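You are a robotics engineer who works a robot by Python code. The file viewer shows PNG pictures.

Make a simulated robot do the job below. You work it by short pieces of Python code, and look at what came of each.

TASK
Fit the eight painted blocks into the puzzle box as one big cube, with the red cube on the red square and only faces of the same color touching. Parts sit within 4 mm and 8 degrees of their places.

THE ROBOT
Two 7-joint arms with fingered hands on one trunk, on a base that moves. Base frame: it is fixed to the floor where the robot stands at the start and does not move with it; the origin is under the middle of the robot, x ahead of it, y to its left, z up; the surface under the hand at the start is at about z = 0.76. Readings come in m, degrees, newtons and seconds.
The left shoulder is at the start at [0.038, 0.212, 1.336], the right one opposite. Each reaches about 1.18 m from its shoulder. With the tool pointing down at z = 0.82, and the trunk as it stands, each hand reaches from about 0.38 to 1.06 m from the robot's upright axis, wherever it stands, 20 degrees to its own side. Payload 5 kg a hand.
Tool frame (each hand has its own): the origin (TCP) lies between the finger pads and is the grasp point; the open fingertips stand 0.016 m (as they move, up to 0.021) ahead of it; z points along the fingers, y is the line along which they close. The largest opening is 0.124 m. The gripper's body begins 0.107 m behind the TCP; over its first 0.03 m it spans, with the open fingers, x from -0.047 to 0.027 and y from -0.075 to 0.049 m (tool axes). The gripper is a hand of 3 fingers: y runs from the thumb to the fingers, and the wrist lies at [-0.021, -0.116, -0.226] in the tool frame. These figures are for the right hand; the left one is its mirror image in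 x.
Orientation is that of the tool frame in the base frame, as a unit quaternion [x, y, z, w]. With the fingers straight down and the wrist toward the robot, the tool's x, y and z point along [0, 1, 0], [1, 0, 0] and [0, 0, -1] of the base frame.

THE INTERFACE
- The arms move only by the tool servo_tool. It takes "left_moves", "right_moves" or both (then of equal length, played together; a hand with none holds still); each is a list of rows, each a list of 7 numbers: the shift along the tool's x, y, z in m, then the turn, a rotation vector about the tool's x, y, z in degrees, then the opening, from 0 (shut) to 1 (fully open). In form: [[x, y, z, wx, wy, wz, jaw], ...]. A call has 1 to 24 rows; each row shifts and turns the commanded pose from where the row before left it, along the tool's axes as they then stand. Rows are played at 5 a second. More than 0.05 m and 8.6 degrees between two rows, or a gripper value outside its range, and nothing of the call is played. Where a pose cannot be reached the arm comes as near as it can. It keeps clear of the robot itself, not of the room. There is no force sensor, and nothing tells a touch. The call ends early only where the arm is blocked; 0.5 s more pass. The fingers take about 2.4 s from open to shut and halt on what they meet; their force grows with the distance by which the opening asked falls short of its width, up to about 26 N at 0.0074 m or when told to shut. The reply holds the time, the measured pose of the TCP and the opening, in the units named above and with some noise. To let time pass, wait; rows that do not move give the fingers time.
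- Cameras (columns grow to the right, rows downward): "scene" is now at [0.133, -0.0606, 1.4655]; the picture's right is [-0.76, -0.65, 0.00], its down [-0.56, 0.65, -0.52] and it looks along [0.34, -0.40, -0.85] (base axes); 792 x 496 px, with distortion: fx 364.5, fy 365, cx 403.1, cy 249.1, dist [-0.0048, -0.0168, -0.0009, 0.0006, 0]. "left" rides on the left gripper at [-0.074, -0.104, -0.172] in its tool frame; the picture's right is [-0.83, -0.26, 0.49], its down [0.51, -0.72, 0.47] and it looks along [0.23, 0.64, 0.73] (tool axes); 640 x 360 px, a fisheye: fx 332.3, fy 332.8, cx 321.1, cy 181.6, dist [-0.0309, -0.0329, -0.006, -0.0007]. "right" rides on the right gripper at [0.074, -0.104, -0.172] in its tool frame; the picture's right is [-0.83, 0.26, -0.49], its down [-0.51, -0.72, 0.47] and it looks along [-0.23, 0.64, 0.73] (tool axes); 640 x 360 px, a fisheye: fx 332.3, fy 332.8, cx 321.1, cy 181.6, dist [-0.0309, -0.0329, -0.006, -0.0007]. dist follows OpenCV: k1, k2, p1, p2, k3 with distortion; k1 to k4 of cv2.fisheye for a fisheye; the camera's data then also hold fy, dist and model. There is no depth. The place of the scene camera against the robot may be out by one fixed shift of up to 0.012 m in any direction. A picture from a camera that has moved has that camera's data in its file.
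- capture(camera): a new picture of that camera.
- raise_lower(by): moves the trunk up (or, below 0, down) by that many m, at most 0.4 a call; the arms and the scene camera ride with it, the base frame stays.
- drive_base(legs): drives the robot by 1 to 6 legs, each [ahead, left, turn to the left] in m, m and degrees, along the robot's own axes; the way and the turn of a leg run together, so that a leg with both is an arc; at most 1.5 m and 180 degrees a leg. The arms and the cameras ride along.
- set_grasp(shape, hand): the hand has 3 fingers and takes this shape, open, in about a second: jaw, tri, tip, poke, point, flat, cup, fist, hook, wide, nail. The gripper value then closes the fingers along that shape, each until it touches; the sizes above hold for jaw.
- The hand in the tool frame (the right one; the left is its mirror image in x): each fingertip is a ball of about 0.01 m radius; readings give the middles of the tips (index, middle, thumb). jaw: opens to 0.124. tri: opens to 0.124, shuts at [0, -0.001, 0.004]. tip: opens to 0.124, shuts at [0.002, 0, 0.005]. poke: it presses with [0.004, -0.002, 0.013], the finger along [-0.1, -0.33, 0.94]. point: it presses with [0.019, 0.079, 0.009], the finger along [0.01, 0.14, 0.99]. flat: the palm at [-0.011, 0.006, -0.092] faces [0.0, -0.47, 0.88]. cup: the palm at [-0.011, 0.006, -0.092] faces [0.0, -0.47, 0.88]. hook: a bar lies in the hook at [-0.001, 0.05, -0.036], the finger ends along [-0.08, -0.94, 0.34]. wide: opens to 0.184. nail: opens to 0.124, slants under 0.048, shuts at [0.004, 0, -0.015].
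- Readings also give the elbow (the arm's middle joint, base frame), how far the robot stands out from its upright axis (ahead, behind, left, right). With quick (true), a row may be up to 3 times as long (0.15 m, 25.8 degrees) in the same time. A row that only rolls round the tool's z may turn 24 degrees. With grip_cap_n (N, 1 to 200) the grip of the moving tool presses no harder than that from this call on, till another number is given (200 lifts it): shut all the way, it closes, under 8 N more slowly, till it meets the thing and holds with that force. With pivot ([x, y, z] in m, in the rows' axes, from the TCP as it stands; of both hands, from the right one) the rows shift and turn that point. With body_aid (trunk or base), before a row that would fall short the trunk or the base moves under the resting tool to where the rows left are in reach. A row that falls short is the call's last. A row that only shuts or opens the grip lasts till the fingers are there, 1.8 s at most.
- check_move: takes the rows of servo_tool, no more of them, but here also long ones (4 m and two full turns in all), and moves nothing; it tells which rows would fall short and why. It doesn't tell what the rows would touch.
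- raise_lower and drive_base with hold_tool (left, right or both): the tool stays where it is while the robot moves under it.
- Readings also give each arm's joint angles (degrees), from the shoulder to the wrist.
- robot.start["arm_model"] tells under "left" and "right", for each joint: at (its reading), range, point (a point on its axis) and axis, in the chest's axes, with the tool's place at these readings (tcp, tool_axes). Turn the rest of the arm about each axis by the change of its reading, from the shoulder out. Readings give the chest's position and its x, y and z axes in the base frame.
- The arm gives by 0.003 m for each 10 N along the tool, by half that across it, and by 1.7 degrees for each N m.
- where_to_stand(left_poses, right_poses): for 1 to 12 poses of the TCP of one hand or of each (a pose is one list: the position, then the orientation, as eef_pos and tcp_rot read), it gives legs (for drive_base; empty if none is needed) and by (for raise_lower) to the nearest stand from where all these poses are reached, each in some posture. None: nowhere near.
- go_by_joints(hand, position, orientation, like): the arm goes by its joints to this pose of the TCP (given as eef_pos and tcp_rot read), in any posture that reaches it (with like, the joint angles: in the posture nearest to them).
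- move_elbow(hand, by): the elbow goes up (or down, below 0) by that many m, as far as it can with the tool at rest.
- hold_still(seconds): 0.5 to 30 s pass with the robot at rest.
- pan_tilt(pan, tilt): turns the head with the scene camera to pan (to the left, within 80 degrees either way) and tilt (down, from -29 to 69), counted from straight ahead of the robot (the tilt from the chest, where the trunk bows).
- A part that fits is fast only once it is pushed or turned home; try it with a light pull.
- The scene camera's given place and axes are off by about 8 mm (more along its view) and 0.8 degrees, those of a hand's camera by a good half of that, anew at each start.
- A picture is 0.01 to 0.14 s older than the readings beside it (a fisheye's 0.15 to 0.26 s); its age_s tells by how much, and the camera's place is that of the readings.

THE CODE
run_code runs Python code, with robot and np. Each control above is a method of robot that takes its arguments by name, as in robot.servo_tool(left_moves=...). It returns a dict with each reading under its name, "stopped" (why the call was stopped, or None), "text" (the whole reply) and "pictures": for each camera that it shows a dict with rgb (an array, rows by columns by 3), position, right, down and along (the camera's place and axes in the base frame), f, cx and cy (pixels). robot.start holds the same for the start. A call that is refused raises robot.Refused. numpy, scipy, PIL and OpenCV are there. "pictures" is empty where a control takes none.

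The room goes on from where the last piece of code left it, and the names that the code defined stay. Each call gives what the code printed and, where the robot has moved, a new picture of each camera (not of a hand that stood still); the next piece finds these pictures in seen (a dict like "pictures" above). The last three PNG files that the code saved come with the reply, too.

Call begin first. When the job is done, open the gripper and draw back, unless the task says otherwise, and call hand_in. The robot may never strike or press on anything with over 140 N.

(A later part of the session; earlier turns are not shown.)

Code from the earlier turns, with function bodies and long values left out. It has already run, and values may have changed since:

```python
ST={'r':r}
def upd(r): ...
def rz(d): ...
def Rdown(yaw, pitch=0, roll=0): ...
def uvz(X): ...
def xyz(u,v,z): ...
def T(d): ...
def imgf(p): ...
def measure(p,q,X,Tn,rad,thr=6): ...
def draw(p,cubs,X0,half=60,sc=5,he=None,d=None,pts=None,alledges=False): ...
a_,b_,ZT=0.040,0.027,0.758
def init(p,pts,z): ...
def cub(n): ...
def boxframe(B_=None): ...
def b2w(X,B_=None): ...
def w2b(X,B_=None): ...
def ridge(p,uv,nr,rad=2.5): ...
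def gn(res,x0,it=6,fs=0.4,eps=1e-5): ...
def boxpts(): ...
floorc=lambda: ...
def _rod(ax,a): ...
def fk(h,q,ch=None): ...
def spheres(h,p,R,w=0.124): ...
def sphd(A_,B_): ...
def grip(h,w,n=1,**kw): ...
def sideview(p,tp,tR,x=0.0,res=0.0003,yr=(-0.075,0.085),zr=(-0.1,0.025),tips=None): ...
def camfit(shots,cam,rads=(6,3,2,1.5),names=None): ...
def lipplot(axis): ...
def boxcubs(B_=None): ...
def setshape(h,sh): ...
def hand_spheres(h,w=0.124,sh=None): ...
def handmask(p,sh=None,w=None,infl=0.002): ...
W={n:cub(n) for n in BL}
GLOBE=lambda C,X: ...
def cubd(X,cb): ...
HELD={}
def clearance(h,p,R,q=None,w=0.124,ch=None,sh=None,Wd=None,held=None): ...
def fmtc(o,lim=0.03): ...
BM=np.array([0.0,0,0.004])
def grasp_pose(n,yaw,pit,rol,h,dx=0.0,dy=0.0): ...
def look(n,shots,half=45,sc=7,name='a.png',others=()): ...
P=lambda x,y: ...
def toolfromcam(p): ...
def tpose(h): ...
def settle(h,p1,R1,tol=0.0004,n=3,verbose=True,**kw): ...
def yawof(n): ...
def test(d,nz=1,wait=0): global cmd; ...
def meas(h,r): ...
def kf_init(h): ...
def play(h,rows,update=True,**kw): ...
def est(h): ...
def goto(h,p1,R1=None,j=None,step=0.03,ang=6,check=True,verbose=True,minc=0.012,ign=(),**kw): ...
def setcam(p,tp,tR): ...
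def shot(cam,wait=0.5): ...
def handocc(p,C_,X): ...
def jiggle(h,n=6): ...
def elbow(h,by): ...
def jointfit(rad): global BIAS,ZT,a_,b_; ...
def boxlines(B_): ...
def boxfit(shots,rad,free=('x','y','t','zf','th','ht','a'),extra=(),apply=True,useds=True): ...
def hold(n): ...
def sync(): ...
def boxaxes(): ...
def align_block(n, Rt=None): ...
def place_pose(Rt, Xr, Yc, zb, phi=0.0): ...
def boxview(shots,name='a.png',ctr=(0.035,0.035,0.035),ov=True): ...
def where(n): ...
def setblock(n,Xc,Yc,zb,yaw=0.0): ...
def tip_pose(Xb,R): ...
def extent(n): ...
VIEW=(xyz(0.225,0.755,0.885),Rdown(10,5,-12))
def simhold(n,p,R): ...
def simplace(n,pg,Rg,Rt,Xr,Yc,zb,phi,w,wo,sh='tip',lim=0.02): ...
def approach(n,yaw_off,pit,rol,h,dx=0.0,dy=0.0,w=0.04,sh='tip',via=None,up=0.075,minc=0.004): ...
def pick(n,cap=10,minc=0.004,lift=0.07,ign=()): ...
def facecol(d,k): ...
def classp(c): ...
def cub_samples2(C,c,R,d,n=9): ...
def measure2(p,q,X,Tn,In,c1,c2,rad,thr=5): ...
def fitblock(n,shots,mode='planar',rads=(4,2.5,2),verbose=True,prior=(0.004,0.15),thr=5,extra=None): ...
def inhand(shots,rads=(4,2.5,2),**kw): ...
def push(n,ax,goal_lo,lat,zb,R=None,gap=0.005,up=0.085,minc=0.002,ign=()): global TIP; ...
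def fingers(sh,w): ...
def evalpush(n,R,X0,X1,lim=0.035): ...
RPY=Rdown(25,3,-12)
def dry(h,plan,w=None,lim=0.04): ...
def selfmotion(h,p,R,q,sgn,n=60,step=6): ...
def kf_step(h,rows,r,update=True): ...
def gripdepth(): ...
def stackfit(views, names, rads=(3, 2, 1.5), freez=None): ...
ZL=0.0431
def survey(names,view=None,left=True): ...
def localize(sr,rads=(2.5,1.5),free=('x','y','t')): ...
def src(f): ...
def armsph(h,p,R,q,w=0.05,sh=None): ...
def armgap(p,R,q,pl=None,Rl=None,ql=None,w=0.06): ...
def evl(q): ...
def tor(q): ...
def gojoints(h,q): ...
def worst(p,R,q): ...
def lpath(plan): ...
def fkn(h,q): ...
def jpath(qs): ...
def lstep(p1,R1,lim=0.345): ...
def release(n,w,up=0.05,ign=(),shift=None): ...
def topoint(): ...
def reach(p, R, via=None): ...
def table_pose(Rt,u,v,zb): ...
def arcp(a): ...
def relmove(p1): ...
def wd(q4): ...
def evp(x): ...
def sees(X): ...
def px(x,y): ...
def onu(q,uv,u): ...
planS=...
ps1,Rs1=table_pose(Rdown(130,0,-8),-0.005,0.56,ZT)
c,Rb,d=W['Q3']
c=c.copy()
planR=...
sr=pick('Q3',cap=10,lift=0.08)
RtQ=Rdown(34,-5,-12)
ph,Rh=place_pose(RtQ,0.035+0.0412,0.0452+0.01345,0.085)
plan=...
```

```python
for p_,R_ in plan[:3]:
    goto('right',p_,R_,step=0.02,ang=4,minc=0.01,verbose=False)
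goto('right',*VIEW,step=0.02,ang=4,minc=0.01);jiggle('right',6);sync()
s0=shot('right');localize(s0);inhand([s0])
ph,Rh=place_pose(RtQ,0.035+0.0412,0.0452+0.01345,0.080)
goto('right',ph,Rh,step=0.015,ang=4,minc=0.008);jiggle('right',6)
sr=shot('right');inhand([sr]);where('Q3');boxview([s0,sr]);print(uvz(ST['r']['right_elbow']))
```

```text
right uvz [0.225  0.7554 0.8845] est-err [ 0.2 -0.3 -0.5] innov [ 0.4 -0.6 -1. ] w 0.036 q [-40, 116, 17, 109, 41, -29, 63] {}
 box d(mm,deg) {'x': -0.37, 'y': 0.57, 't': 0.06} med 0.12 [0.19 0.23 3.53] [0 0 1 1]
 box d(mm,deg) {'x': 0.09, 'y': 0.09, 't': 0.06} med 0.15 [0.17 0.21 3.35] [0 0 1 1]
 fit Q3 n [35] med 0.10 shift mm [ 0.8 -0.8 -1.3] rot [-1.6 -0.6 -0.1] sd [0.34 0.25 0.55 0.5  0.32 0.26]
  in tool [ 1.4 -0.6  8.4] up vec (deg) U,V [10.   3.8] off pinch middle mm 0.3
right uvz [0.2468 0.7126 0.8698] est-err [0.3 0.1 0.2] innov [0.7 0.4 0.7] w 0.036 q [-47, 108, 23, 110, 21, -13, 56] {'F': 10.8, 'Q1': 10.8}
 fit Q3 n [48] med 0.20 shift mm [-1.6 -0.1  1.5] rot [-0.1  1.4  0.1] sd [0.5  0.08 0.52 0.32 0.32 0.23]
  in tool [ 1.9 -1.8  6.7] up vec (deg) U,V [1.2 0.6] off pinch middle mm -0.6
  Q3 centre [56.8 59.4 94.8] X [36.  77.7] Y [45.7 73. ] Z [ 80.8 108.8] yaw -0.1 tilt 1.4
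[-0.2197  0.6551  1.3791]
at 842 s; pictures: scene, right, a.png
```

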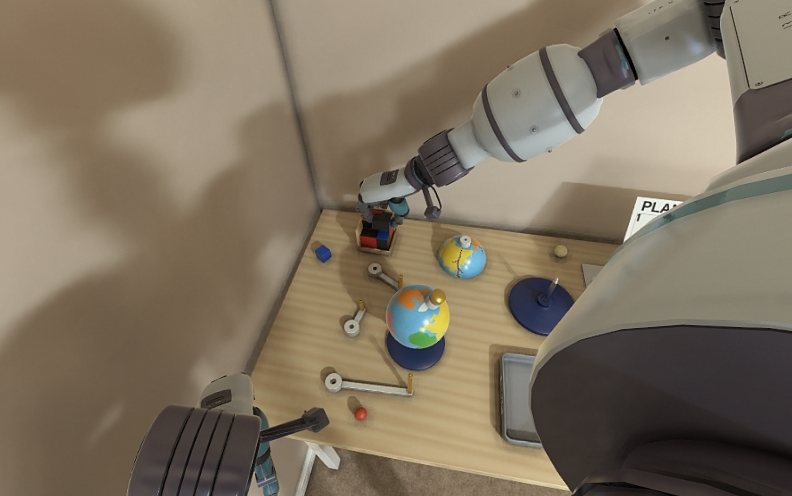

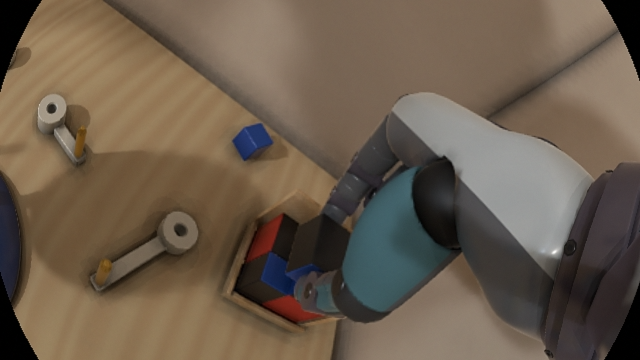

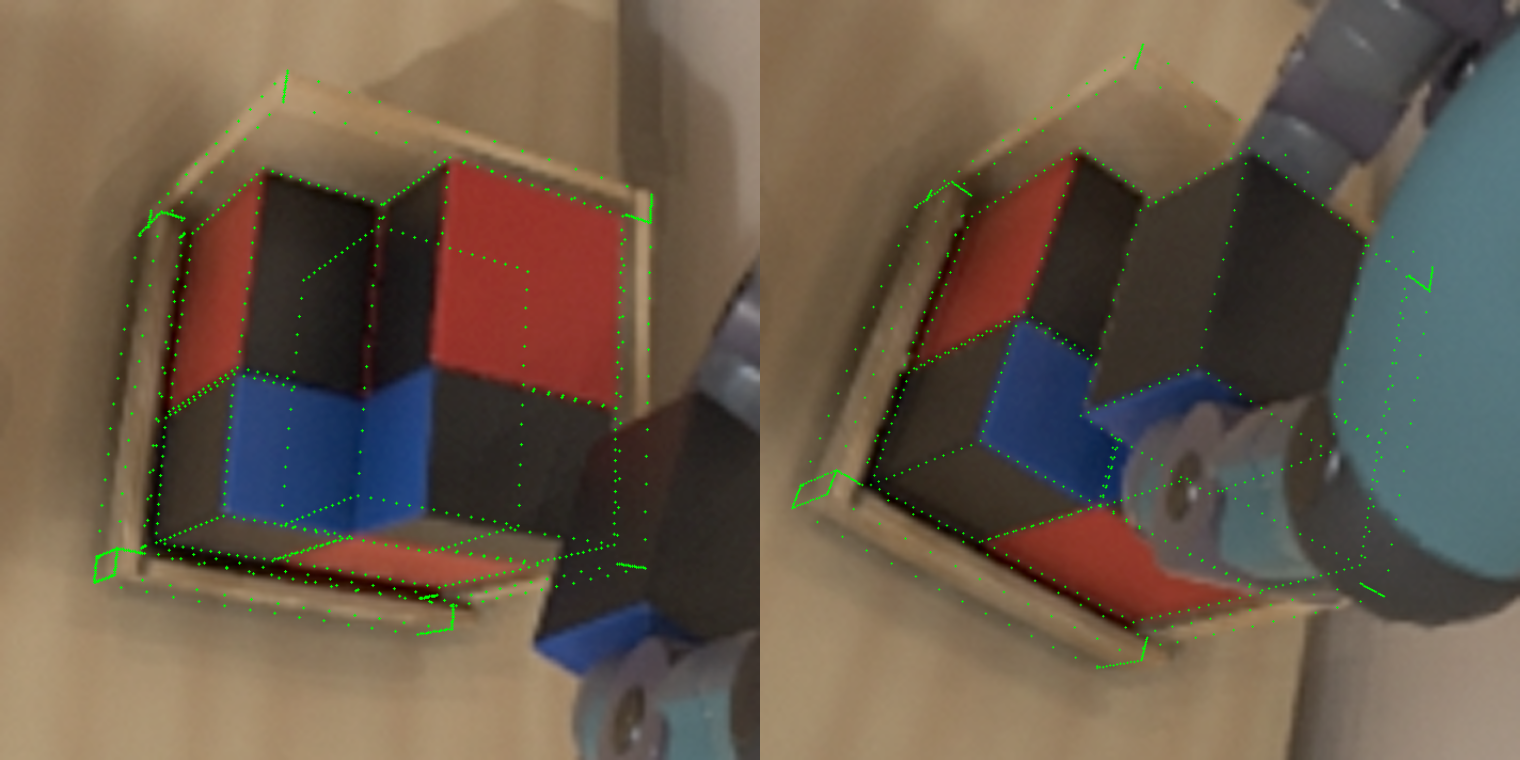

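```python
n,c,Rh_=HELD['right'];HELD['right']=(n,np.array([0.0018,-0.0012,0.0075]),Rh_)
p1,R1=place_pose(RtQ,0.035+0.0412,0.0452+0.01345,ZL+0.005)
goto('right',p1,R1,step=0.005,minc=0.002);jiggle('right',4)
sr=shot('right');sync();where('Q3');boxview([sr,shot('scene',0)])
```

```text
right uvz [0.2471 0.7131 0.837 ] est-err [ 0.1 -0.   0. ] innov [ 0.5 -0.1  0.1] w 0.0355 q [-61, 106, 36, 108, 13, -12, 60] {'Q1': 3.3, 'F': 3.4, 'Q2': 5.0, 'Pb': 5.0, 'R': 5.9, 'Pa': 6.2, 'boxL': 12.6}
  Q3 centre [55.7 58.4 61.6] X [35.1 76.4] Y [44.8 71.9] Z [48.1 75.1] yaw 0.1 tilt 0.1
at 846 s; pictures: scene, right, a.png
```

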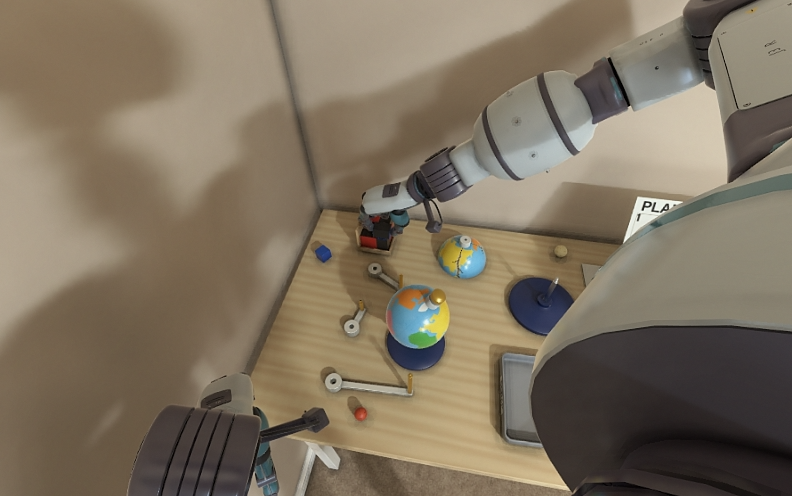

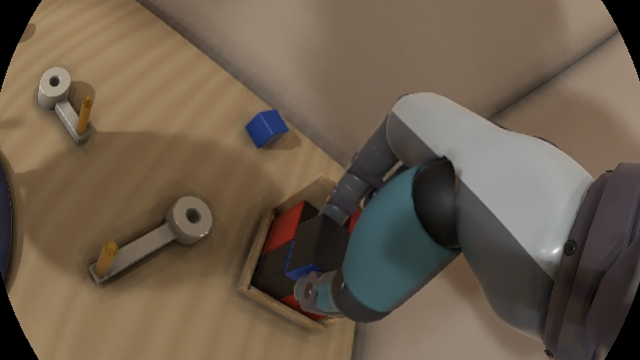

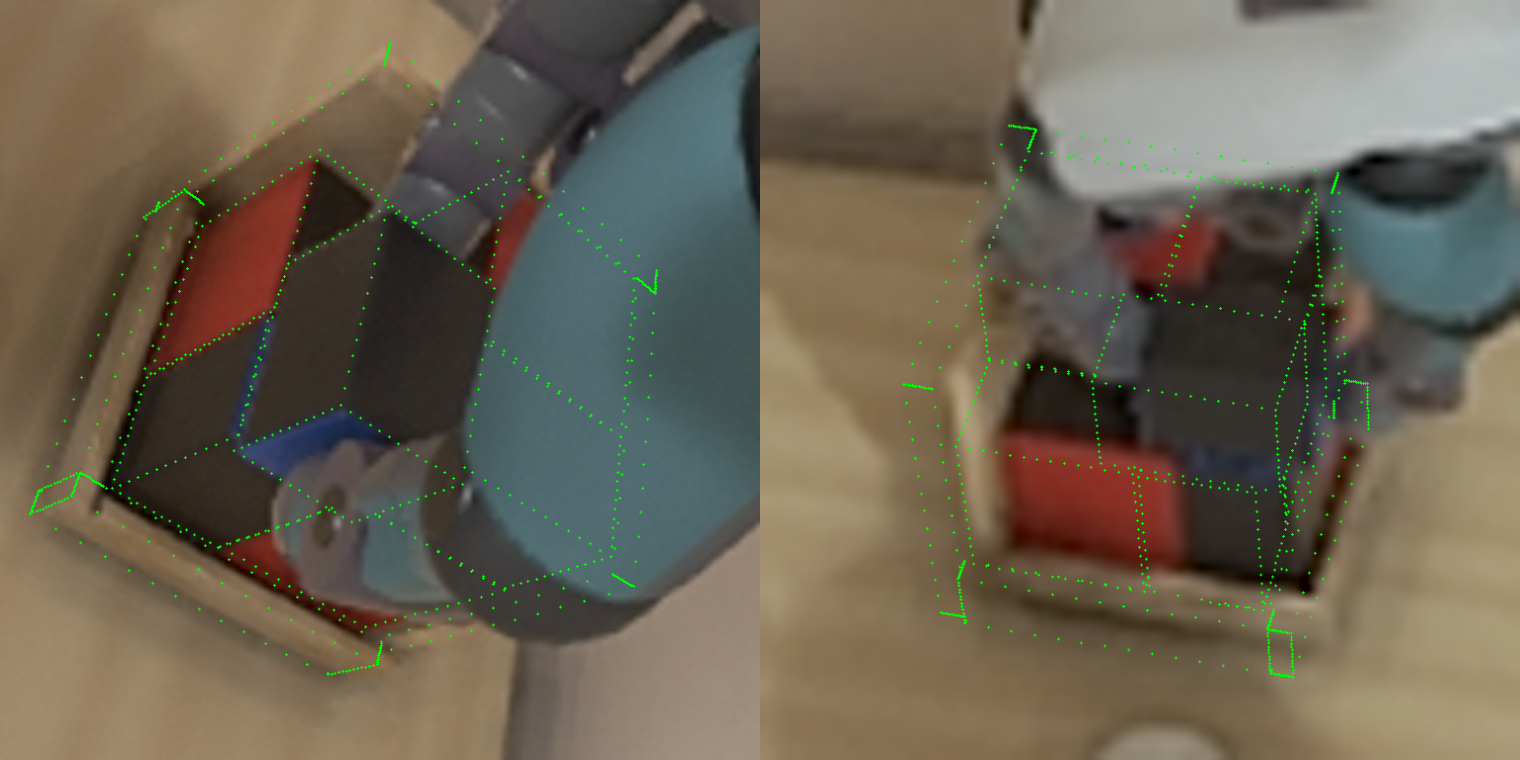

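```python
p,R=est('right');sync();dz=extent('Q3')[0][2]-ZL;print(dz)
goto('right',p-[0,0,dz],R,step=0.002,minc=0.002,ign=('R','Pa','Pb','Q2'))
release('Q3',0.047,0.06)
c=w2b(W['Q3'][0]);setblock('Q3',c[0],c[1],ZL)
sh=survey(['Q3','Q1','F'],left=False)
```

```text
0.0050386533726659855
right uvz [0.247  0.7132 0.8321] est-err [0.  0.1 0.1] innov [0.2 0.9 0.6] w 0.0355 q [-61, 106, 35, 108, 9, -12, 65] {'Q2': 0.1, 'Pb': 0.2, 'R': 3.0, 'Q1': 3.2, 'F': 3.3, 'Pa': 3.5, 'boxL': 10.1}
  opened 0.047
 box d(mm,deg) {'x': 0.43, 'y': -0.04, 't': 0.04} med 0.17 [0.18 0.23 3.33] [0 0 1 1]
 box d(mm,deg) {'x': 0.01, 'y': 0.03, 't': 0.03} med 0.12 [0.14 0.21 3.12] [0 0 1 1]
  Q3 centre [54.3 58.6 56.6] X [33.8 74.9] Y [45.1 72.1] Z [43.1 70. ] yaw 0.0 tilt 0.0
  Q1 centre [55.4 21.6 56.5] X [41.9 68.8] Y [ 1.  42.2] Z [43.1 70. ] yaw -0.0 tilt 0.0
  F centre [20.6 21.1 56.6] X [-0.4 41.6] Y [ 0.1 42.1] Z [43.1 70. ] yaw -1.1 tilt 0.0
at 855 s; pictures: scene, right, a.png
```

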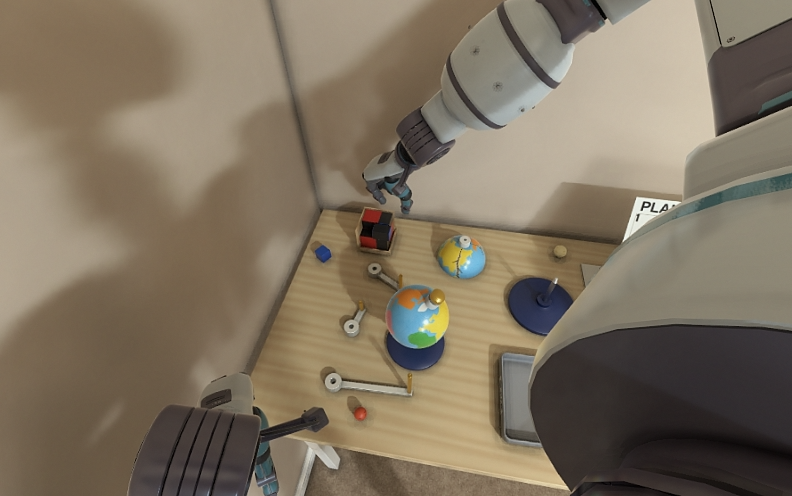

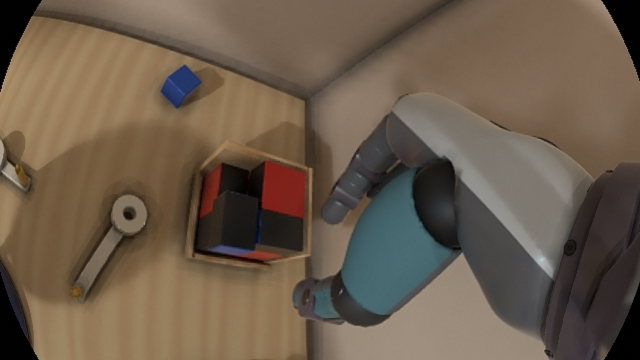

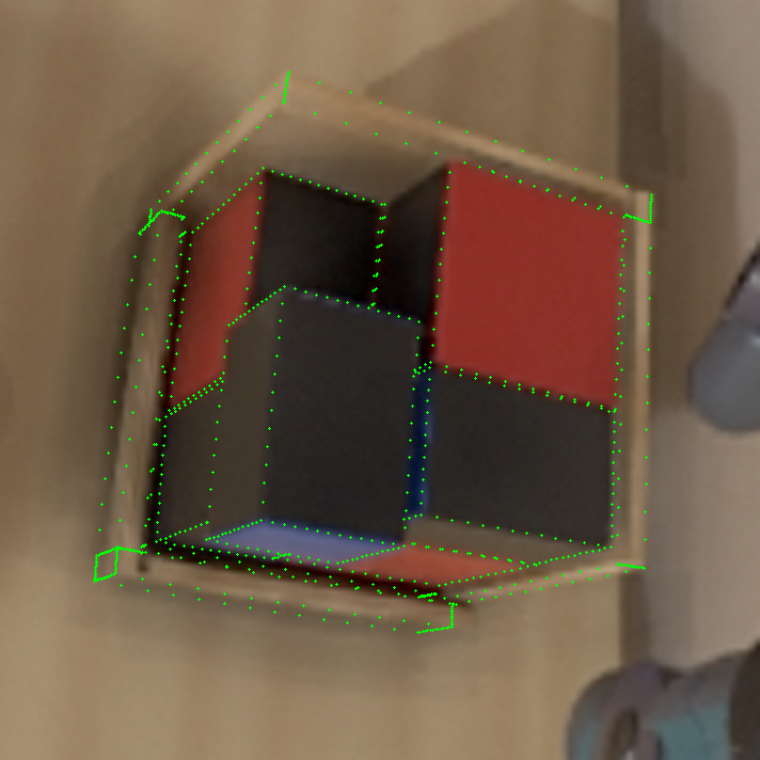

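```python
topoint();TIP=np.array(ST['r']['right_fingertips'][0]);qr=np.array(ST['r']['right_joint angles'])
print('X',evalpush('Q3',RPY,[0.09,0.0605,0.0585],[0.0505,0.058,0.0585]))
s_=push('Q3','X',0.018,0.0603,0.0585,R=RPY,gap=0.005,up=0.10)
sh=survey(['Q3'],left=False)
```

```text
[[0.0187, 0.0776, -0.0004], [-0.0138, -0.0094, -0.0706], [0.023, 0.0371, -0.0332]] 0.1192
X ([-40.0, 110.0, 10.0, 112.0, 20.0, -19.0, 64.0], np.float64(0.0), [{'Q2': 16.3, 'Q1': 19.1, 'Pa': 23.4}, {'Q2': 6.1, 'Q1': 7.0, 'Pb': 8.6, 'F': 9.8, 'Pa': 13.7, 'R': 15.1}], 'lead Y', array([8.1, 7. , 5.2]), 'X', array([7.2, 5.1, 1.2]))
right uvz [0.1547 0.7158 0.8337] est-err [-0.  -0.   0.1] innov [-0.1 -0.   0.2] w 0.1192 q [-37, 107, 8, 113, 22, -19, 59] {'Q3': -15.5, 'Q2': 6.1, 'Q1': 9.3, 'Pa': 15.4}
  tip [ 0.0187  0.0776 -0.0004] [ 0.0187  0.0776 -0.0004] [0.0187, 0.0776, -0.0004]
 box d(mm,deg) {'x': -0.7, 'y': -0.12, 't': 0.02} med 0.13 [0.15 0.24 3.25] [0 0 1 1]
 box d(mm,deg) {'x': 0.01, 'y': -0.01, 't': 0.01} med 0.12 [0.15 0.24 3.24] [0 0 1 1]
  Q3 centre [37.3 58.1 56.6] X [16.1 58.5] Y [43.7 72.5] Z [43.1 70. ] yaw -2.8 tilt 0.0
at 874 s; pictures: scene, right, a.png
```

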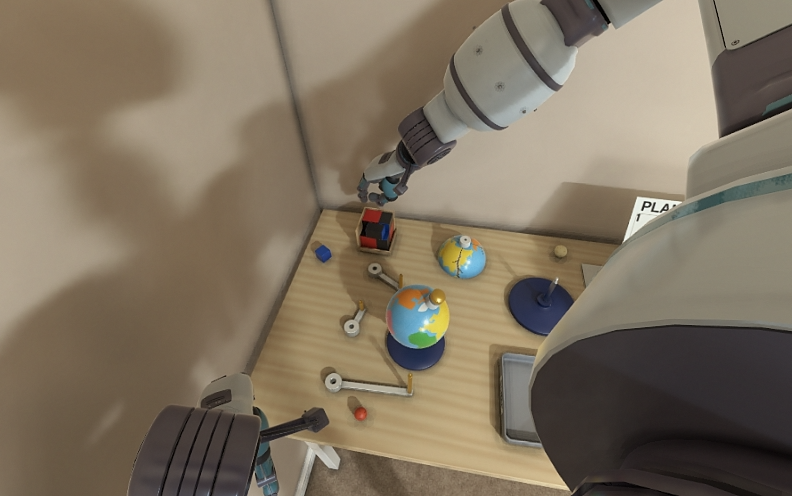

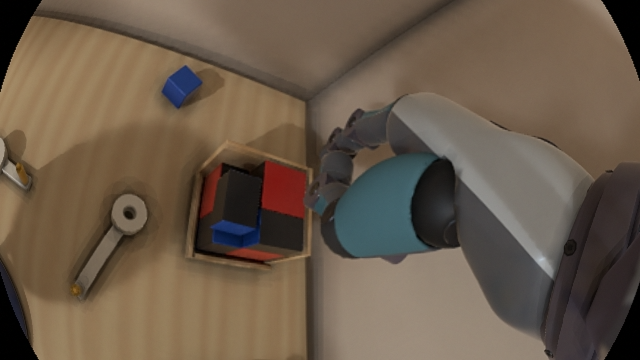

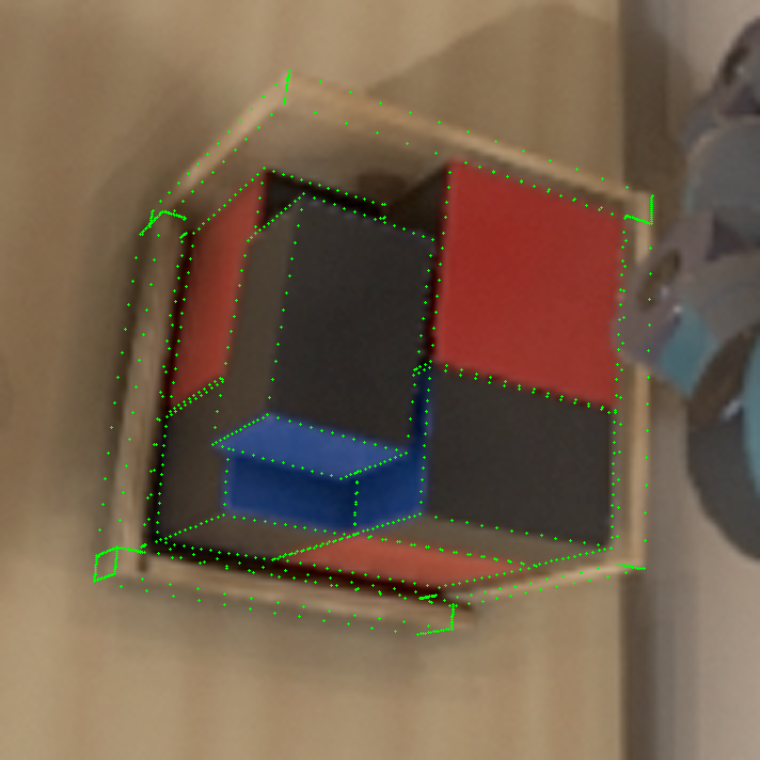

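```python
s_=push('Q3','X',0.0018,0.0590,0.0585,R=RPY,gap=0.005,up=0.10)
setblock('Q3',0.0215,0.0575,ZL,yaw=-2)
s2=push('Q3','Y',0.0412,0.0225,0.0585,R=RPY,gap=0.006,up=0.10)
setblock('Q3',0.0215,0.0555,ZL)
sh=survey(['Q3','Q1','F','Q2'],left=False)
```

```text
right uvz [0.1703 0.7172 0.8335] est-err [ 0.1  0.1 -0.2] innov [ 0.3  0.3 -0.9] w 0.1192 q [-41, 108, 12, 112, 23, -20, 59] {'Q3': -14.7, 'Q2': 5.9, 'Q1': 8.1, 'Pb': 9.5, 'F': 11.7, 'Pa': 14.3, 'R': 16.4}
  tip [ 0.0187  0.0776 -0.0004] [ 0.0187  0.0776 -0.0004] [0.0187, 0.0776, -0.0004]
right uvz [0.2008 0.6993 0.8336] est-err [ 0.   0.1 -0.1] innov [ 0.3  0.7 -0.4] w 0.1192 q [-46, 111, 17, 113, 22, -23, 64] {'Q3': -2.1, 'Pb': 8.5, 'boxL': 13.1, 'Q2': 17.7}
  tip [ 0.0187  0.0776 -0.0004] [ 0.0187  0.0776 -0.0004] [0.0187, 0.0776, -0.0004]
  ! off track [-0.5  2.4 -3.3] [ 0.11  0.44 -0.18]
 box d(mm,deg) {'x': 0.2, 'y': -0.31, 't': -0.04} med 0.05 [3.34 2.22 3.69] [0 0 0 1]
 box d(mm,deg) {'x': 0.24, 'y': 0.1, 't': -0.07} med 0.09 [0.15 0.24 3.21] [0 0 1 1]
  Q3 centre [21.4 55.7 56.6] X [ 0.4 42.4] Y [41.6 69.8] Z [43.1 70. ] yaw -1.8 tilt 0.0
  Q1 centre [55.1 21.1 56.5] X [41.3 68.9] Y [ 0.3 41.9] Z [43.1 70. ] yaw 1.0 tilt 0.0
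  F centre [20.4 21.1 56.6] X [-0.3 41.1] Y [ 0.4 41.8] Z [43.1 70. ] yaw -0.4 tilt 0.0
  Q2 centre [55.7 55.9 22.5] X [41.9 69.4] Y [42.1 69.6] Z [ 1.9 43.1] yaw 1.2 tilt 0.0
at 897 s; pictures: scene, a.png
```

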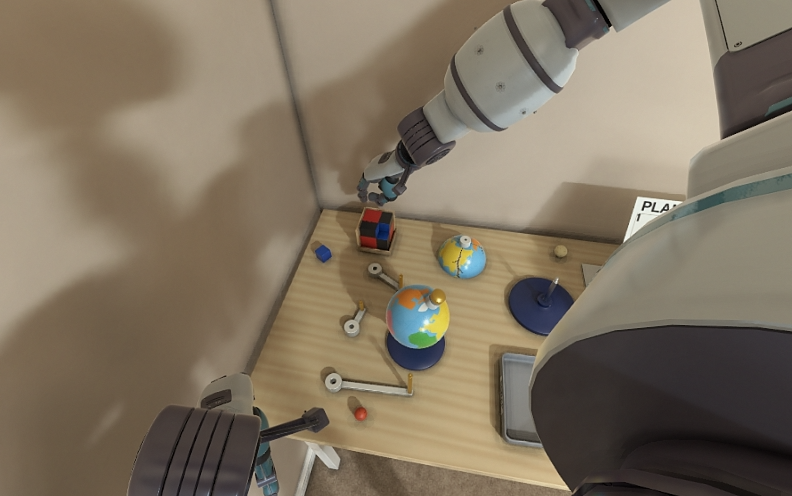

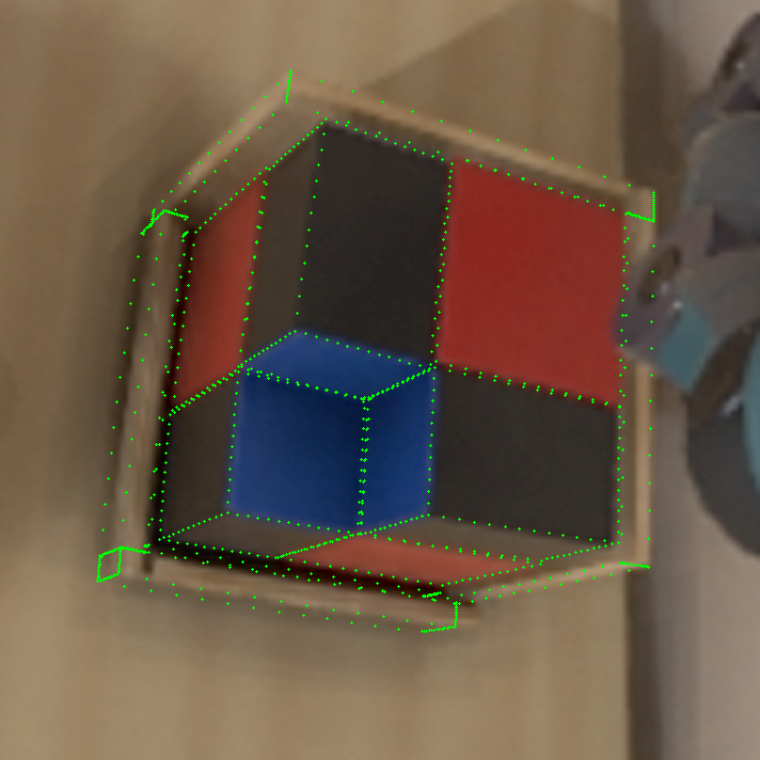

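```python
goto('right',xyz(.24,.71,.92),Rdown(28,0,-6),step=0.02,ang=4,verbose=False)
setshape('right','tip');grip('right',0.042,2);print(ST['r']['right_fingertips'],BM)
qr=np.array(ST['r']['right_joint angles']);print(qr)
for pit,rol in((-6,-6),(-6,0),(-4,-6),(-8,-4)):
    pg,Rg=grasp_pose('B',yawof('B')+90,pit,rol,ZT+0.0215);print(pit,rol)
    dry('right',[(xyz(.34,.66,.90),Rdown(10,-3,-5)),(pg+[0,0,.07],Rg),(pg,Rg)],w=0.042,lim=0.04)
    for yw in(34,-56): simplace('B',pg,Rg,Rdown(yw,pit,rol),0.0445+0.0269,0.0445+0.01345,ZL+0.0145,0,0.0269,0.033,lim=0.02)
```

```text
[[0.0007, 0.0304, 0.0042], [-0.0128, -0.0057, -0.056], [-0.0002, -0.0316, 0.005]] [0.    0.    0.004]
[-29.3 119.1   4.5 112.1  38.4  -9.3  57.1]
-6 -6
   [0.34 0.66 0.9 ] [-53. 120.  35. 114.  29. -35.  81.] 0.0 {}
   [0.3906 0.6594 0.855 ] [-63. 128.  40. 109.  20. -43.  97.] 0.0001 {'wallL': 20.4}
   [0.3906 0.6594 0.785 ] [-63. 139.  26. 103.   8. -39. 121.] 0.0 {'B': 7.5, 'table': 9.3, 'wallL': 20.4}
every row is in reach
    place [-49. 109.  23. 106.  27.  -5.  54.] 0.0 {'Q3': 1.5, 'Q1': 2.6, 'F': 4.5, 'Q2': 14.5, 'Pa': 14.8, 'Pb': 14.8, 'R': 15.1} | open {'Q3': 1.9, 'F': 11.7}
    place [-63. 125.  39. 112.  42. -78. 131.] 0.0 {'Q1': 1.5, 'Q3': 2.2, 'F': 4.5, 'Q2': 14.5, 'Pa': 14.8, 'Pb': 14.8, 'R': 15.1} | open {'Q1': 1.9, 'F': 9.8, 'Q3': 11.8}
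-6 0
   [0.34 0.66 0.9 ] [-53. 120.  35. 114.  29. -35.  81.] 0.0 {}
   [0.3904 0.6597 0.855 ] [-63. 125.  40. 108.  19. -36.  99.] 0.0002 {'wallL': 23.1}
   [0.3904 0.6597 0.785 ] [-63. 137.  26. 102.   2. -33. 127.] 0.0 {'B': 7.5, 'table': 9.3, 'wallL': 23.1}
every row is in reach
    place [-46. 114.  16. 103.  34.   4.  54.] 0.0 {'Q3': 1.7, 'Q1': 2.6, 'F': 4.5, 'Q2': 14.5, 'Pa': 14.8, 'Pb': 14.8, 'R': 15.1} | open {'Q3': 2.0, 'F': 11.8}
    place [-63. 122.  39. 114.  37. -75. 135.] 0.0 {'Q1': 1.7, 'Q3': 2.2, 'F': 4.5, 'Q2': 14.5, 'Pa': 14.8, 'Pb': 14.8, 'R': 15.1} | open {'Q1': 2.0, 'F': 9.9, 'Q3': 11.8}
-4 -6
   [0.34 0.66 0.9 ] [-53. 120.  35. 114.  29. -35.  81.] 0.0 {}
   [0.3907 0.6595 0.855 ] [-63. 128.  41. 108.  25. -42.  93.] 0.0001 {'wallL': 18.9}
   [0.3907 0.6595 0.785 ] [-63. 139.  27. 102.  12. -38. 117.] 0.0 {'B': 7.5, 'table': 10.3, 'wallL': 18.9}
every row is in reach
    place [-47. 112.  20. 106.  29.  -5.  54.] 0.0 {'Q3': 0.7, 'Q1': 2.6, 'F': 4.5, 'Q2': 14.5, 'Pa': 14.8, 'Pb': 14.8, 'R': 15.1} | open {'Q3': 0.9, 'F': 11.2}
    place [-63. 124.  40. 111.  44. -77. 129.] 0.0 {'Q1': 0.7, 'Q3': 2.2, 'F': 4.5, 'Q2': 14.5, 'Pa': 14.8, 'Pb': 14.8, 'R': 15.1} | open {'Q1': 1.0, 'F': 9.3, 'Q3': 11.4}
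-8 -4
   [0.34 0.66 0.9 ] [-53. 120.  35. 114.  29. -35.  81.] 0.0 {}
   [0.3904 0.6594 0.855 ] [-63. 127.  39. 109.  16. -41. 101.] 0.0001 {'wallL': 22.9}
   [0.3904 0.6594 0.785 ] [-63. 139.  25. 103.   2. -39. 127.] 0.0 {'B': 7.4, 'table': 8.2, 'wallL': 22.9}
every row is in reach
    place [-50. 108.  24. 105.  28.  -2.  54.] 0.0 {'Q3': 2.2, 'Q1': 2.6, 'F': 4.5, 'Q2': 14.5, 'Pa': 14.8, 'Pb': 14.8, 'R': 15.1} | open {'Q3': 2.8}
    place [-63. 125.  38. 113.  39. -79. 134.] 0.0 {'Q3': 2.2, 'Q1': 2.4, 'F': 4.5, 'Q2': 14.5, 'Pa': 14.8, 'Pb': 14.8, 'R': 15.1} | open {'Q1': 2.8, 'F': 10.4}
at 901 s; pictures: scene, right
```

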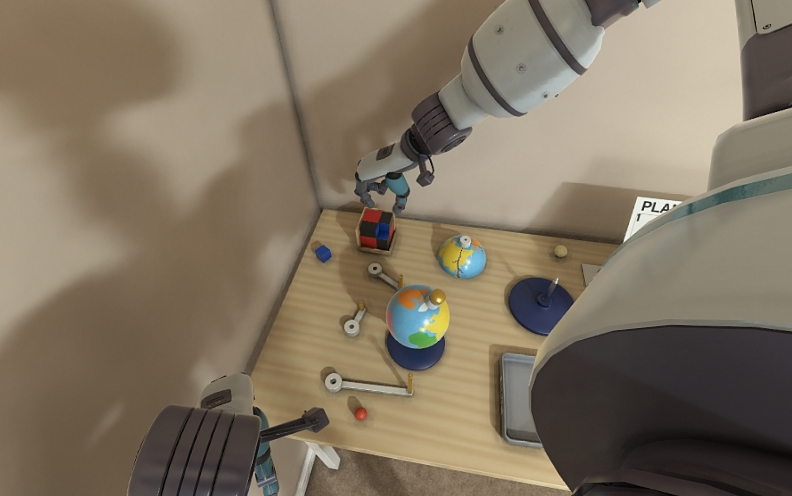

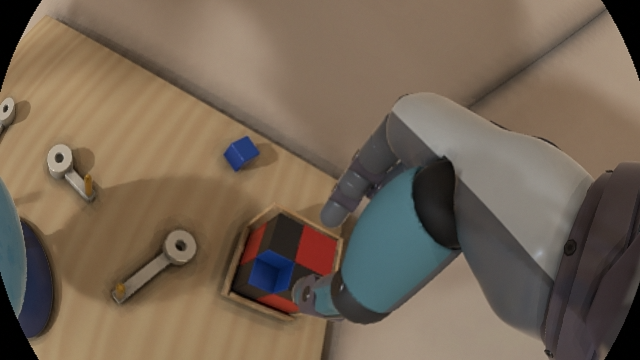

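```python
sr=approach('B',90,-6,-9,ZT+0.0213,w=0.042,via=[(xyz(.34,.66,.90),Rdown(10,-3,-6))],up=0.07)
print(uvz(ST['r']['right_elbow']),uvz(W['B'][0]),yawof('B'));look('B',[sr])
```

```text
right uvz [0.3906 0.6589 0.8552] est-err [-0.3  0.2  0.5] innov [-0.6  0.4  1.1] w 0.0429 q [-60, 131, 36, 109, 20, -45, 100] {'wallL': 19.1}
right uvz [0.3909 0.659  0.8194] est-err [ 0.1  0.3 -0.3] innov [ 0.2  0.8 -0.9] w 0.0429 q [-64, 133, 35, 106, 16, -44, 104] {'wallL': 18.8}
 fit B n [79] med 0.15 shift mm [-1.2 -0.8  0. ] rot [0. 0. 0.] sd [0.09 0.07 0.29]
[-0.0002  0.6664  1.3619] [0.3893 0.6599 0.773 ] -86.78282148066137
at 908 s; pictures: scene, right, a.png
```

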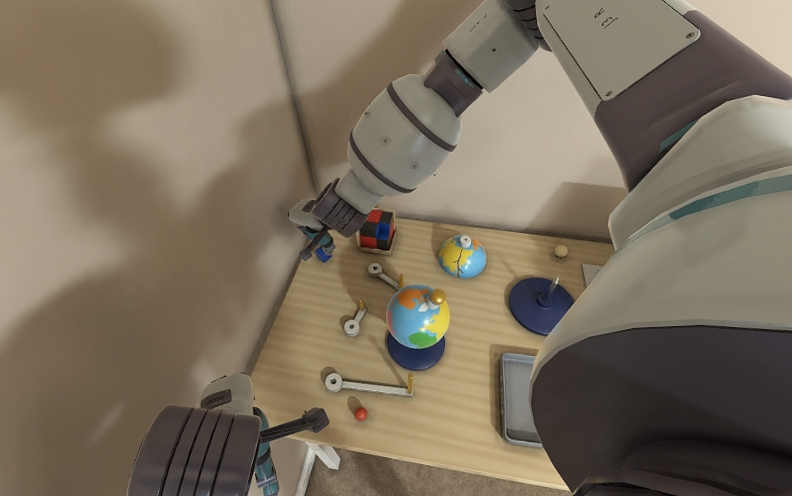

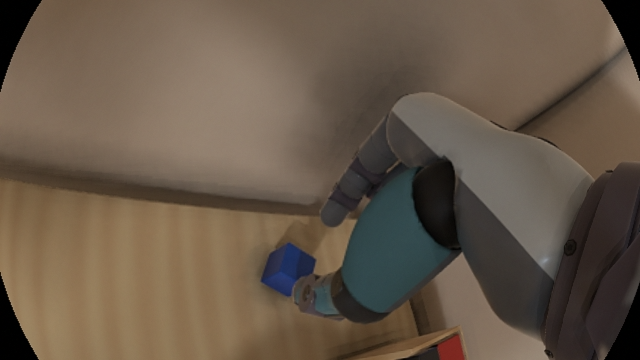

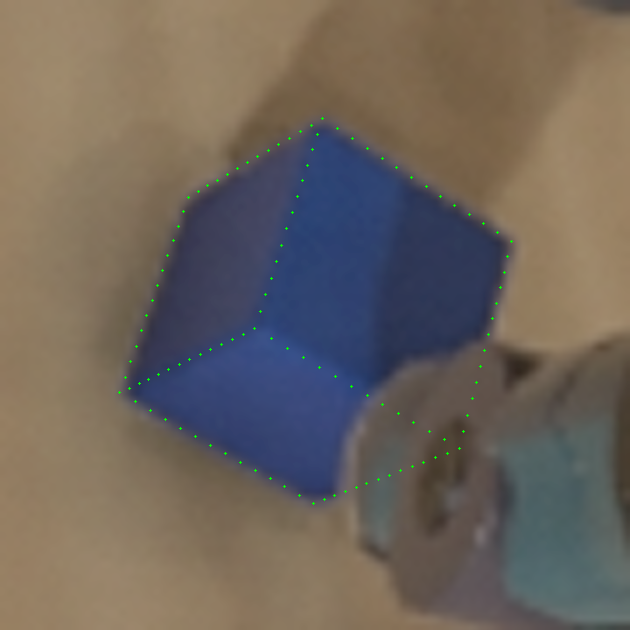

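```python
pg,Rg=ST['f']();goto('right',pg,Rg,step=0.005,minc=0.004,ign=('B',));jiggle('right',4)
goto('right',pg,Rg,step=0.005,minc=0.004,ign=('B',))
r=grip('right',0,2,grip_cap_n=8);print('width',r['right_width'],r['right_fingertips']);hold('B');gripdepth();HB0=HELD['right']
s0=shot('right')
goto('right',pg+[0,0,0.008],Rg,step=0.004,minc=0.002,ign=('table',));upd(robot.hold_still(seconds=1.5))
sr=shot('right');inhand([sr]);gripdepth();print(ST['r']['right_width'],ST['r']['right_fingertips']);look('B',[s0,sr])
```

```text
right uvz [0.3894 0.6595 0.7845] est-err [ 0.3 -0.2 -0.2] innov [ 1.3 -1.1 -1. ] w 0.0429 q [-67, 136, 33, 103, 12, -44, 110] {'B': 7.6, 'table': 8.8}
right uvz [0.3892 0.6592 0.7847] est-err [-0.1 -0.  -0. ] innov [-0.6 -0.3 -0.3] w 0.0429 q [-67, 136, 33, 103, 12, -44, 110] {'B': 8.0, 'table': 9.0}
width 0.0238 [[0.0012, 0.0217, 0.0042], [-0.0134, -0.0047, -0.0668], [0.0003, -0.0215, 0.0034]]
  index, thumb centre under top (mm) [3.8 7.4]
right uvz [0.3893 0.6593 0.7928] est-err [ 0.1 -0.1  0.1] innov [ 0.6 -0.7  0.7] w 0.0238 q [-65, 136, 32, 104, 12, -44, 110] {'table': 8.1}
 fit B n [42] med 0.12 shift mm [1.1 0.7 0.5] rot [ 0.1 -0.3  2.7] sd [0.49 0.3  0.63 0.31 0.62 0.36]
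  in tool [ 1.8  0.5 11.2] up vec (deg) U,V [-0.3 -0.1] off pinch middle mm 0.3
  index, thumb centre under top (mm) [4.4 7.8]
0.0238 [[0.0012, 0.0217, 0.0042], [-0.0128, -0.0042, -0.0701], [0.0003, -0.0215, 0.0034]]
at 916 s; pictures: scene, right, a.png
```

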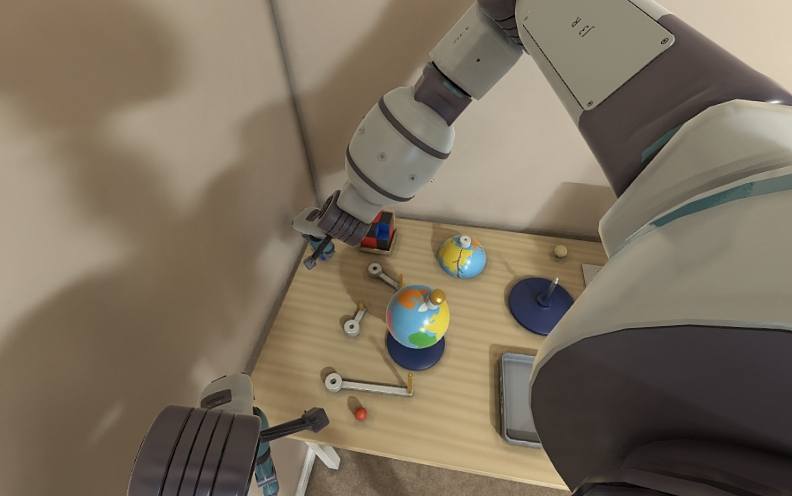

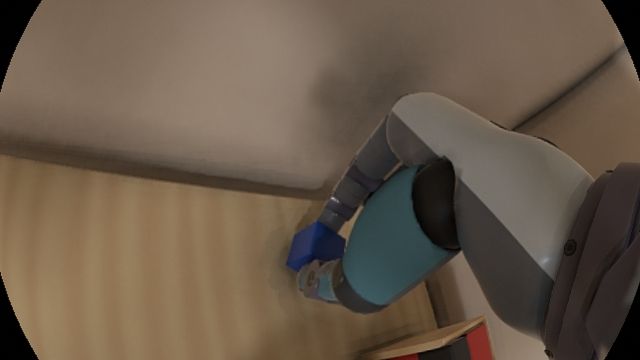

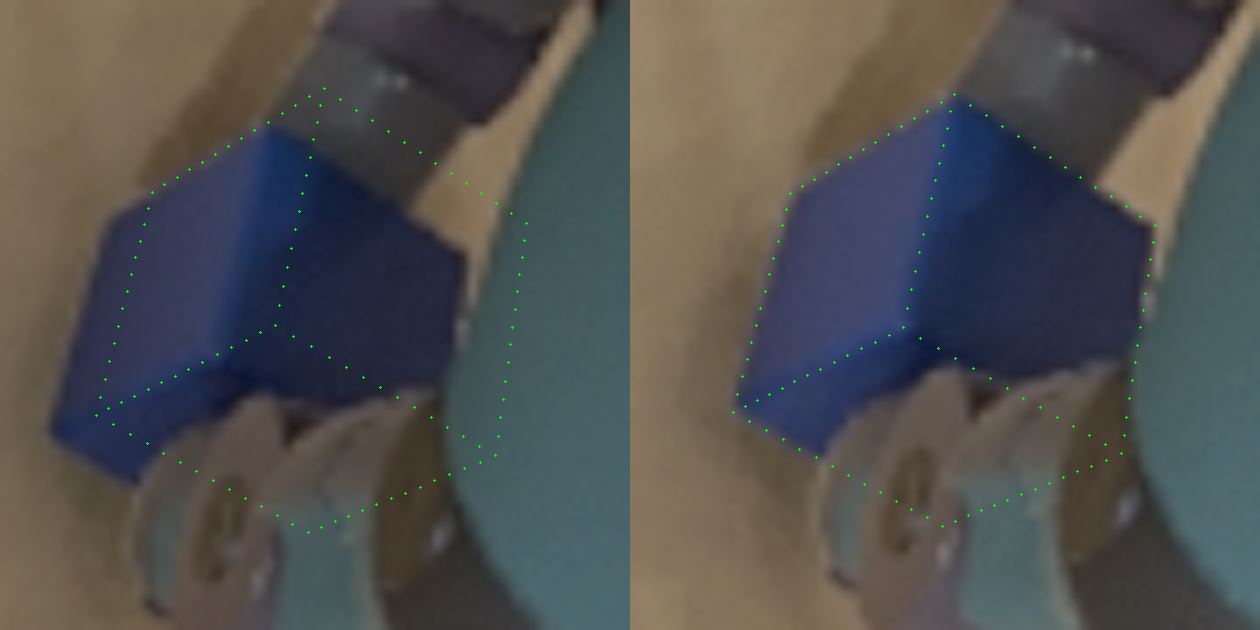

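```python
goto('right',pg+[-0.004,-0.003,0.10],Rg,step=0.012,minc=0.006)
goto('right',xyz(.31,.69,.895),Rdown(12,-2,-4),step=0.015,ang=4,verbose=False)
goto('right',*VIEW,step=0.015,ang=4,minc=0.01);jiggle('right',6);sync()
s0=shot('right');localize(s0);inhand([s0]);gripdepth()
for n in('Q3','Q1','Q2'): fitblock(n,[s0],verbose=False);where(n)
RtB=Rdown(34,-6,-9)
ph,Rh=place_pose(RtB,0.0448+0.0269,0.0445+0.01345,0.078)
goto('right',ph,Rh,step=0.012,ang=4,minc=0.006);jiggle('right',6)
sr=shot('right');inhand([sr]);gripdepth();where('B');boxview([sr])
```

```text
right uvz [0.3841 0.6593 0.885 ] est-err [-0.2 -0.1  0.2] innov [-0.7 -0.3  0.8] w 0.0238 q [-53, 133, 29, 112, 21, -44, 104] {}
right uvz [0.2253 0.7549 0.8851] est-err [0.2 0.3 0.1] innov [0.4 0.6 0.2] w 0.0252 q [-36, 128, 4, 109, 25, -22, 89] {'Q1': 19.9}
 box d(mm,deg) {'x': -0.08, 'y': 0.12, 't': -0.01} med 0.07 [3.34 2.21 3.91] [0 0 0 1]
 box d(mm,deg) {'x': 0.19, 'y': 0.07, 't': -0.03} med 0.11 [0.16 0.21 3.31] [0 0 1 1]
 fit B n [46] med 0.18 shift mm [-0.7  0.8  1.8] rot [ 2.  -0.4 -1.4] sd [0.4  0.28 0.65 0.33 0.59 0.36]
  in tool [ 2.3 -0.2  9.3] up vec (deg) U,V [9.3 3.5] off pinch middle mm 0.2
  index, thumb centre under top (mm) [6.4 8.9]
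  Q3 centre [21.5 55.8 56.6] X [ 0.5 42.4] Y [41.7 69.9] Z [43.1 70. ] yaw -1.8 tilt 0.0
  Q1 centre [54.9 21.  56.5] X [41.  68.8] Y [ 0.1 41.9] Z [43.1 70. ] yaw 1.3 tilt 0.0
  Q2 centre [55.7 55.9 22.5] X [42.  69.5] Y [42.1 69.7] Z [ 1.9 43.1] yaw 1.4 tilt 0.0
right uvz [0.2434 0.7141 0.8687] est-err [-0.2 -0.1  0.1] innov [-0.7 -0.3  0.3] w 0.0249 q [-42, 113, 15, 110, 3, -13, 79] {'Q3': 8.5, 'Q1': 8.6, 'F': 9.5}
 fit B n [49] med 0.18 shift mm [-0.6  0.2 -0. ] rot [-1.1  0.5  1.7] sd [0.59 0.08 0.64 0.35 0.4  0.36]
  in tool [ 2.8 -0.6  9.2] up vec (deg) U,V [ 1.  -0.7] off pinch middle mm -0.6
  index, thumb centre under top (mm) [6.  9.1]
  B centre [58.9 58.2 91.5] X [44.8 73. ] Y [44.2 72.2] Z [ 77.7 105.4] yaw 1.7 tilt 1.2
at 931 s; pictures: scene, right, a.png
```

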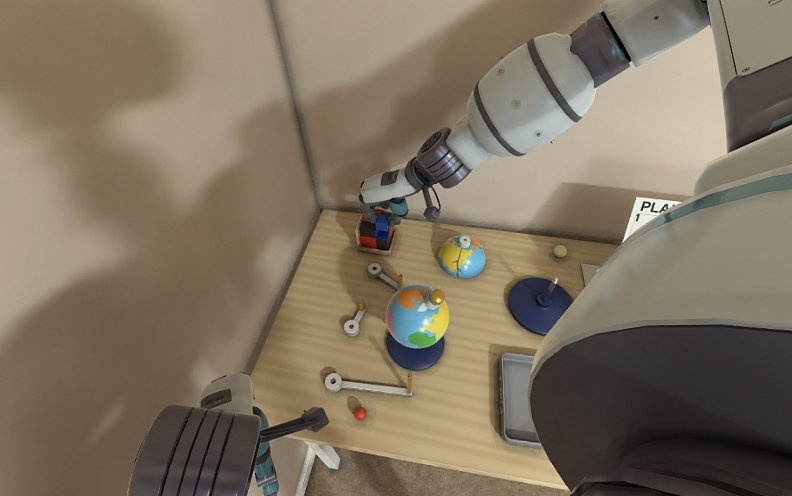

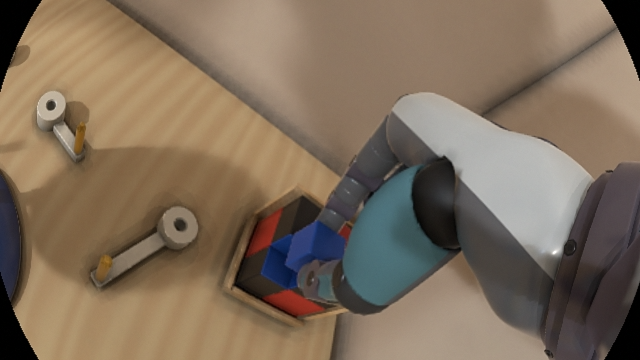

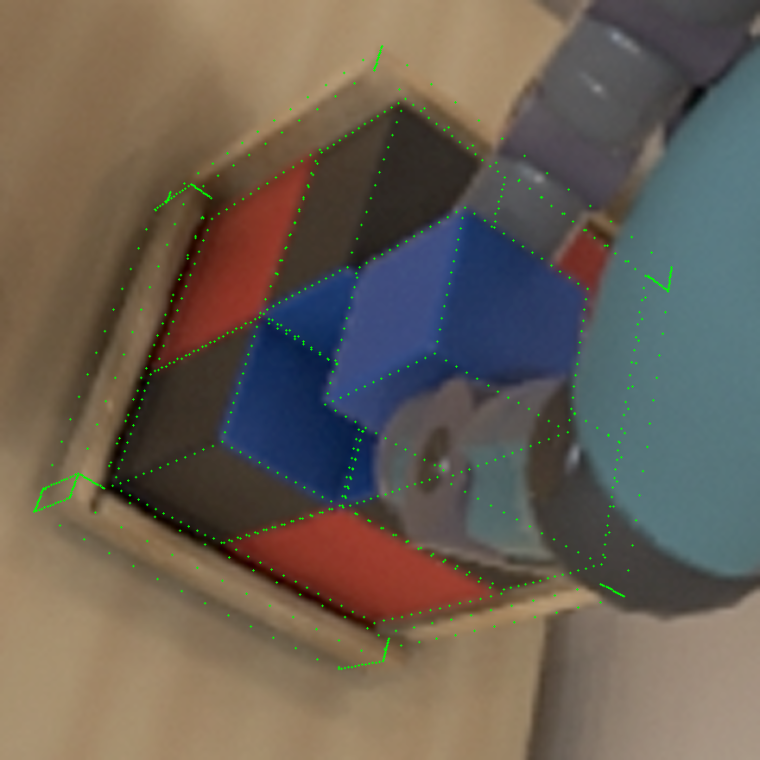

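```python
n,c,Rh_=HELD['right'];HELD['right']=(n,np.array([0.0022,0.0,0.0105]),Rh_)
p1,R1=place_pose(RtB,0.0446+0.0269,0.0443+0.01345,0.078)
goto('right',p1,R1,step=0.005,minc=0.004,verbose=False);jiggle('right',2)
def tipZ():
    p,R=est('right');return w2b(np.array(ST['r']['right_fingertips'])@R.T+p)
print(np.round(tipZ()*1e3,1));p,R=est('right');pB=p1-[0,0,tipZ()[0,2]-0.0808+(p1[2]-p[2])]
goto('right',pB+[0,0,0.003],R1,step=0.003,minc=0.0012);jiggle('right',4)
sr=shot('right');sync();where('B');print(np.round(tipZ()*1e3,1),ST['r']['right_width']);boxview([sr,shot('scene',0)])
```

```text
[[ 36.8  56.6 100. ]
 [ 69.   58.2 173.1]
 [ 80.3  58.1  96.9]]
right uvz [0.2435 0.7141 0.8535] est-err [0.1 0.  0. ] innov [0.6 0.1 0.1] w 0.0245 q [-48, 111, 20, 110, 2, -14, 80] {'Q3': 2.1, 'Q1': 2.4, 'F': 4.4, 'Q2': 18.7, 'Pa': 18.9, 'Pb': 18.9, 'R': 19.1}
  B centre [58.1 57.6 75.5] X [44.6 71.5] Y [44.1 71.1] Z [62.  88.9] yaw -0.0 tilt 0.0
[[ 37.2  56.6  84.1]
 [ 69.4  58.2 157.1]
 [ 80.7  58.1  80.9]] 0.0245
at 937 s; pictures: scene, right, a.png
```

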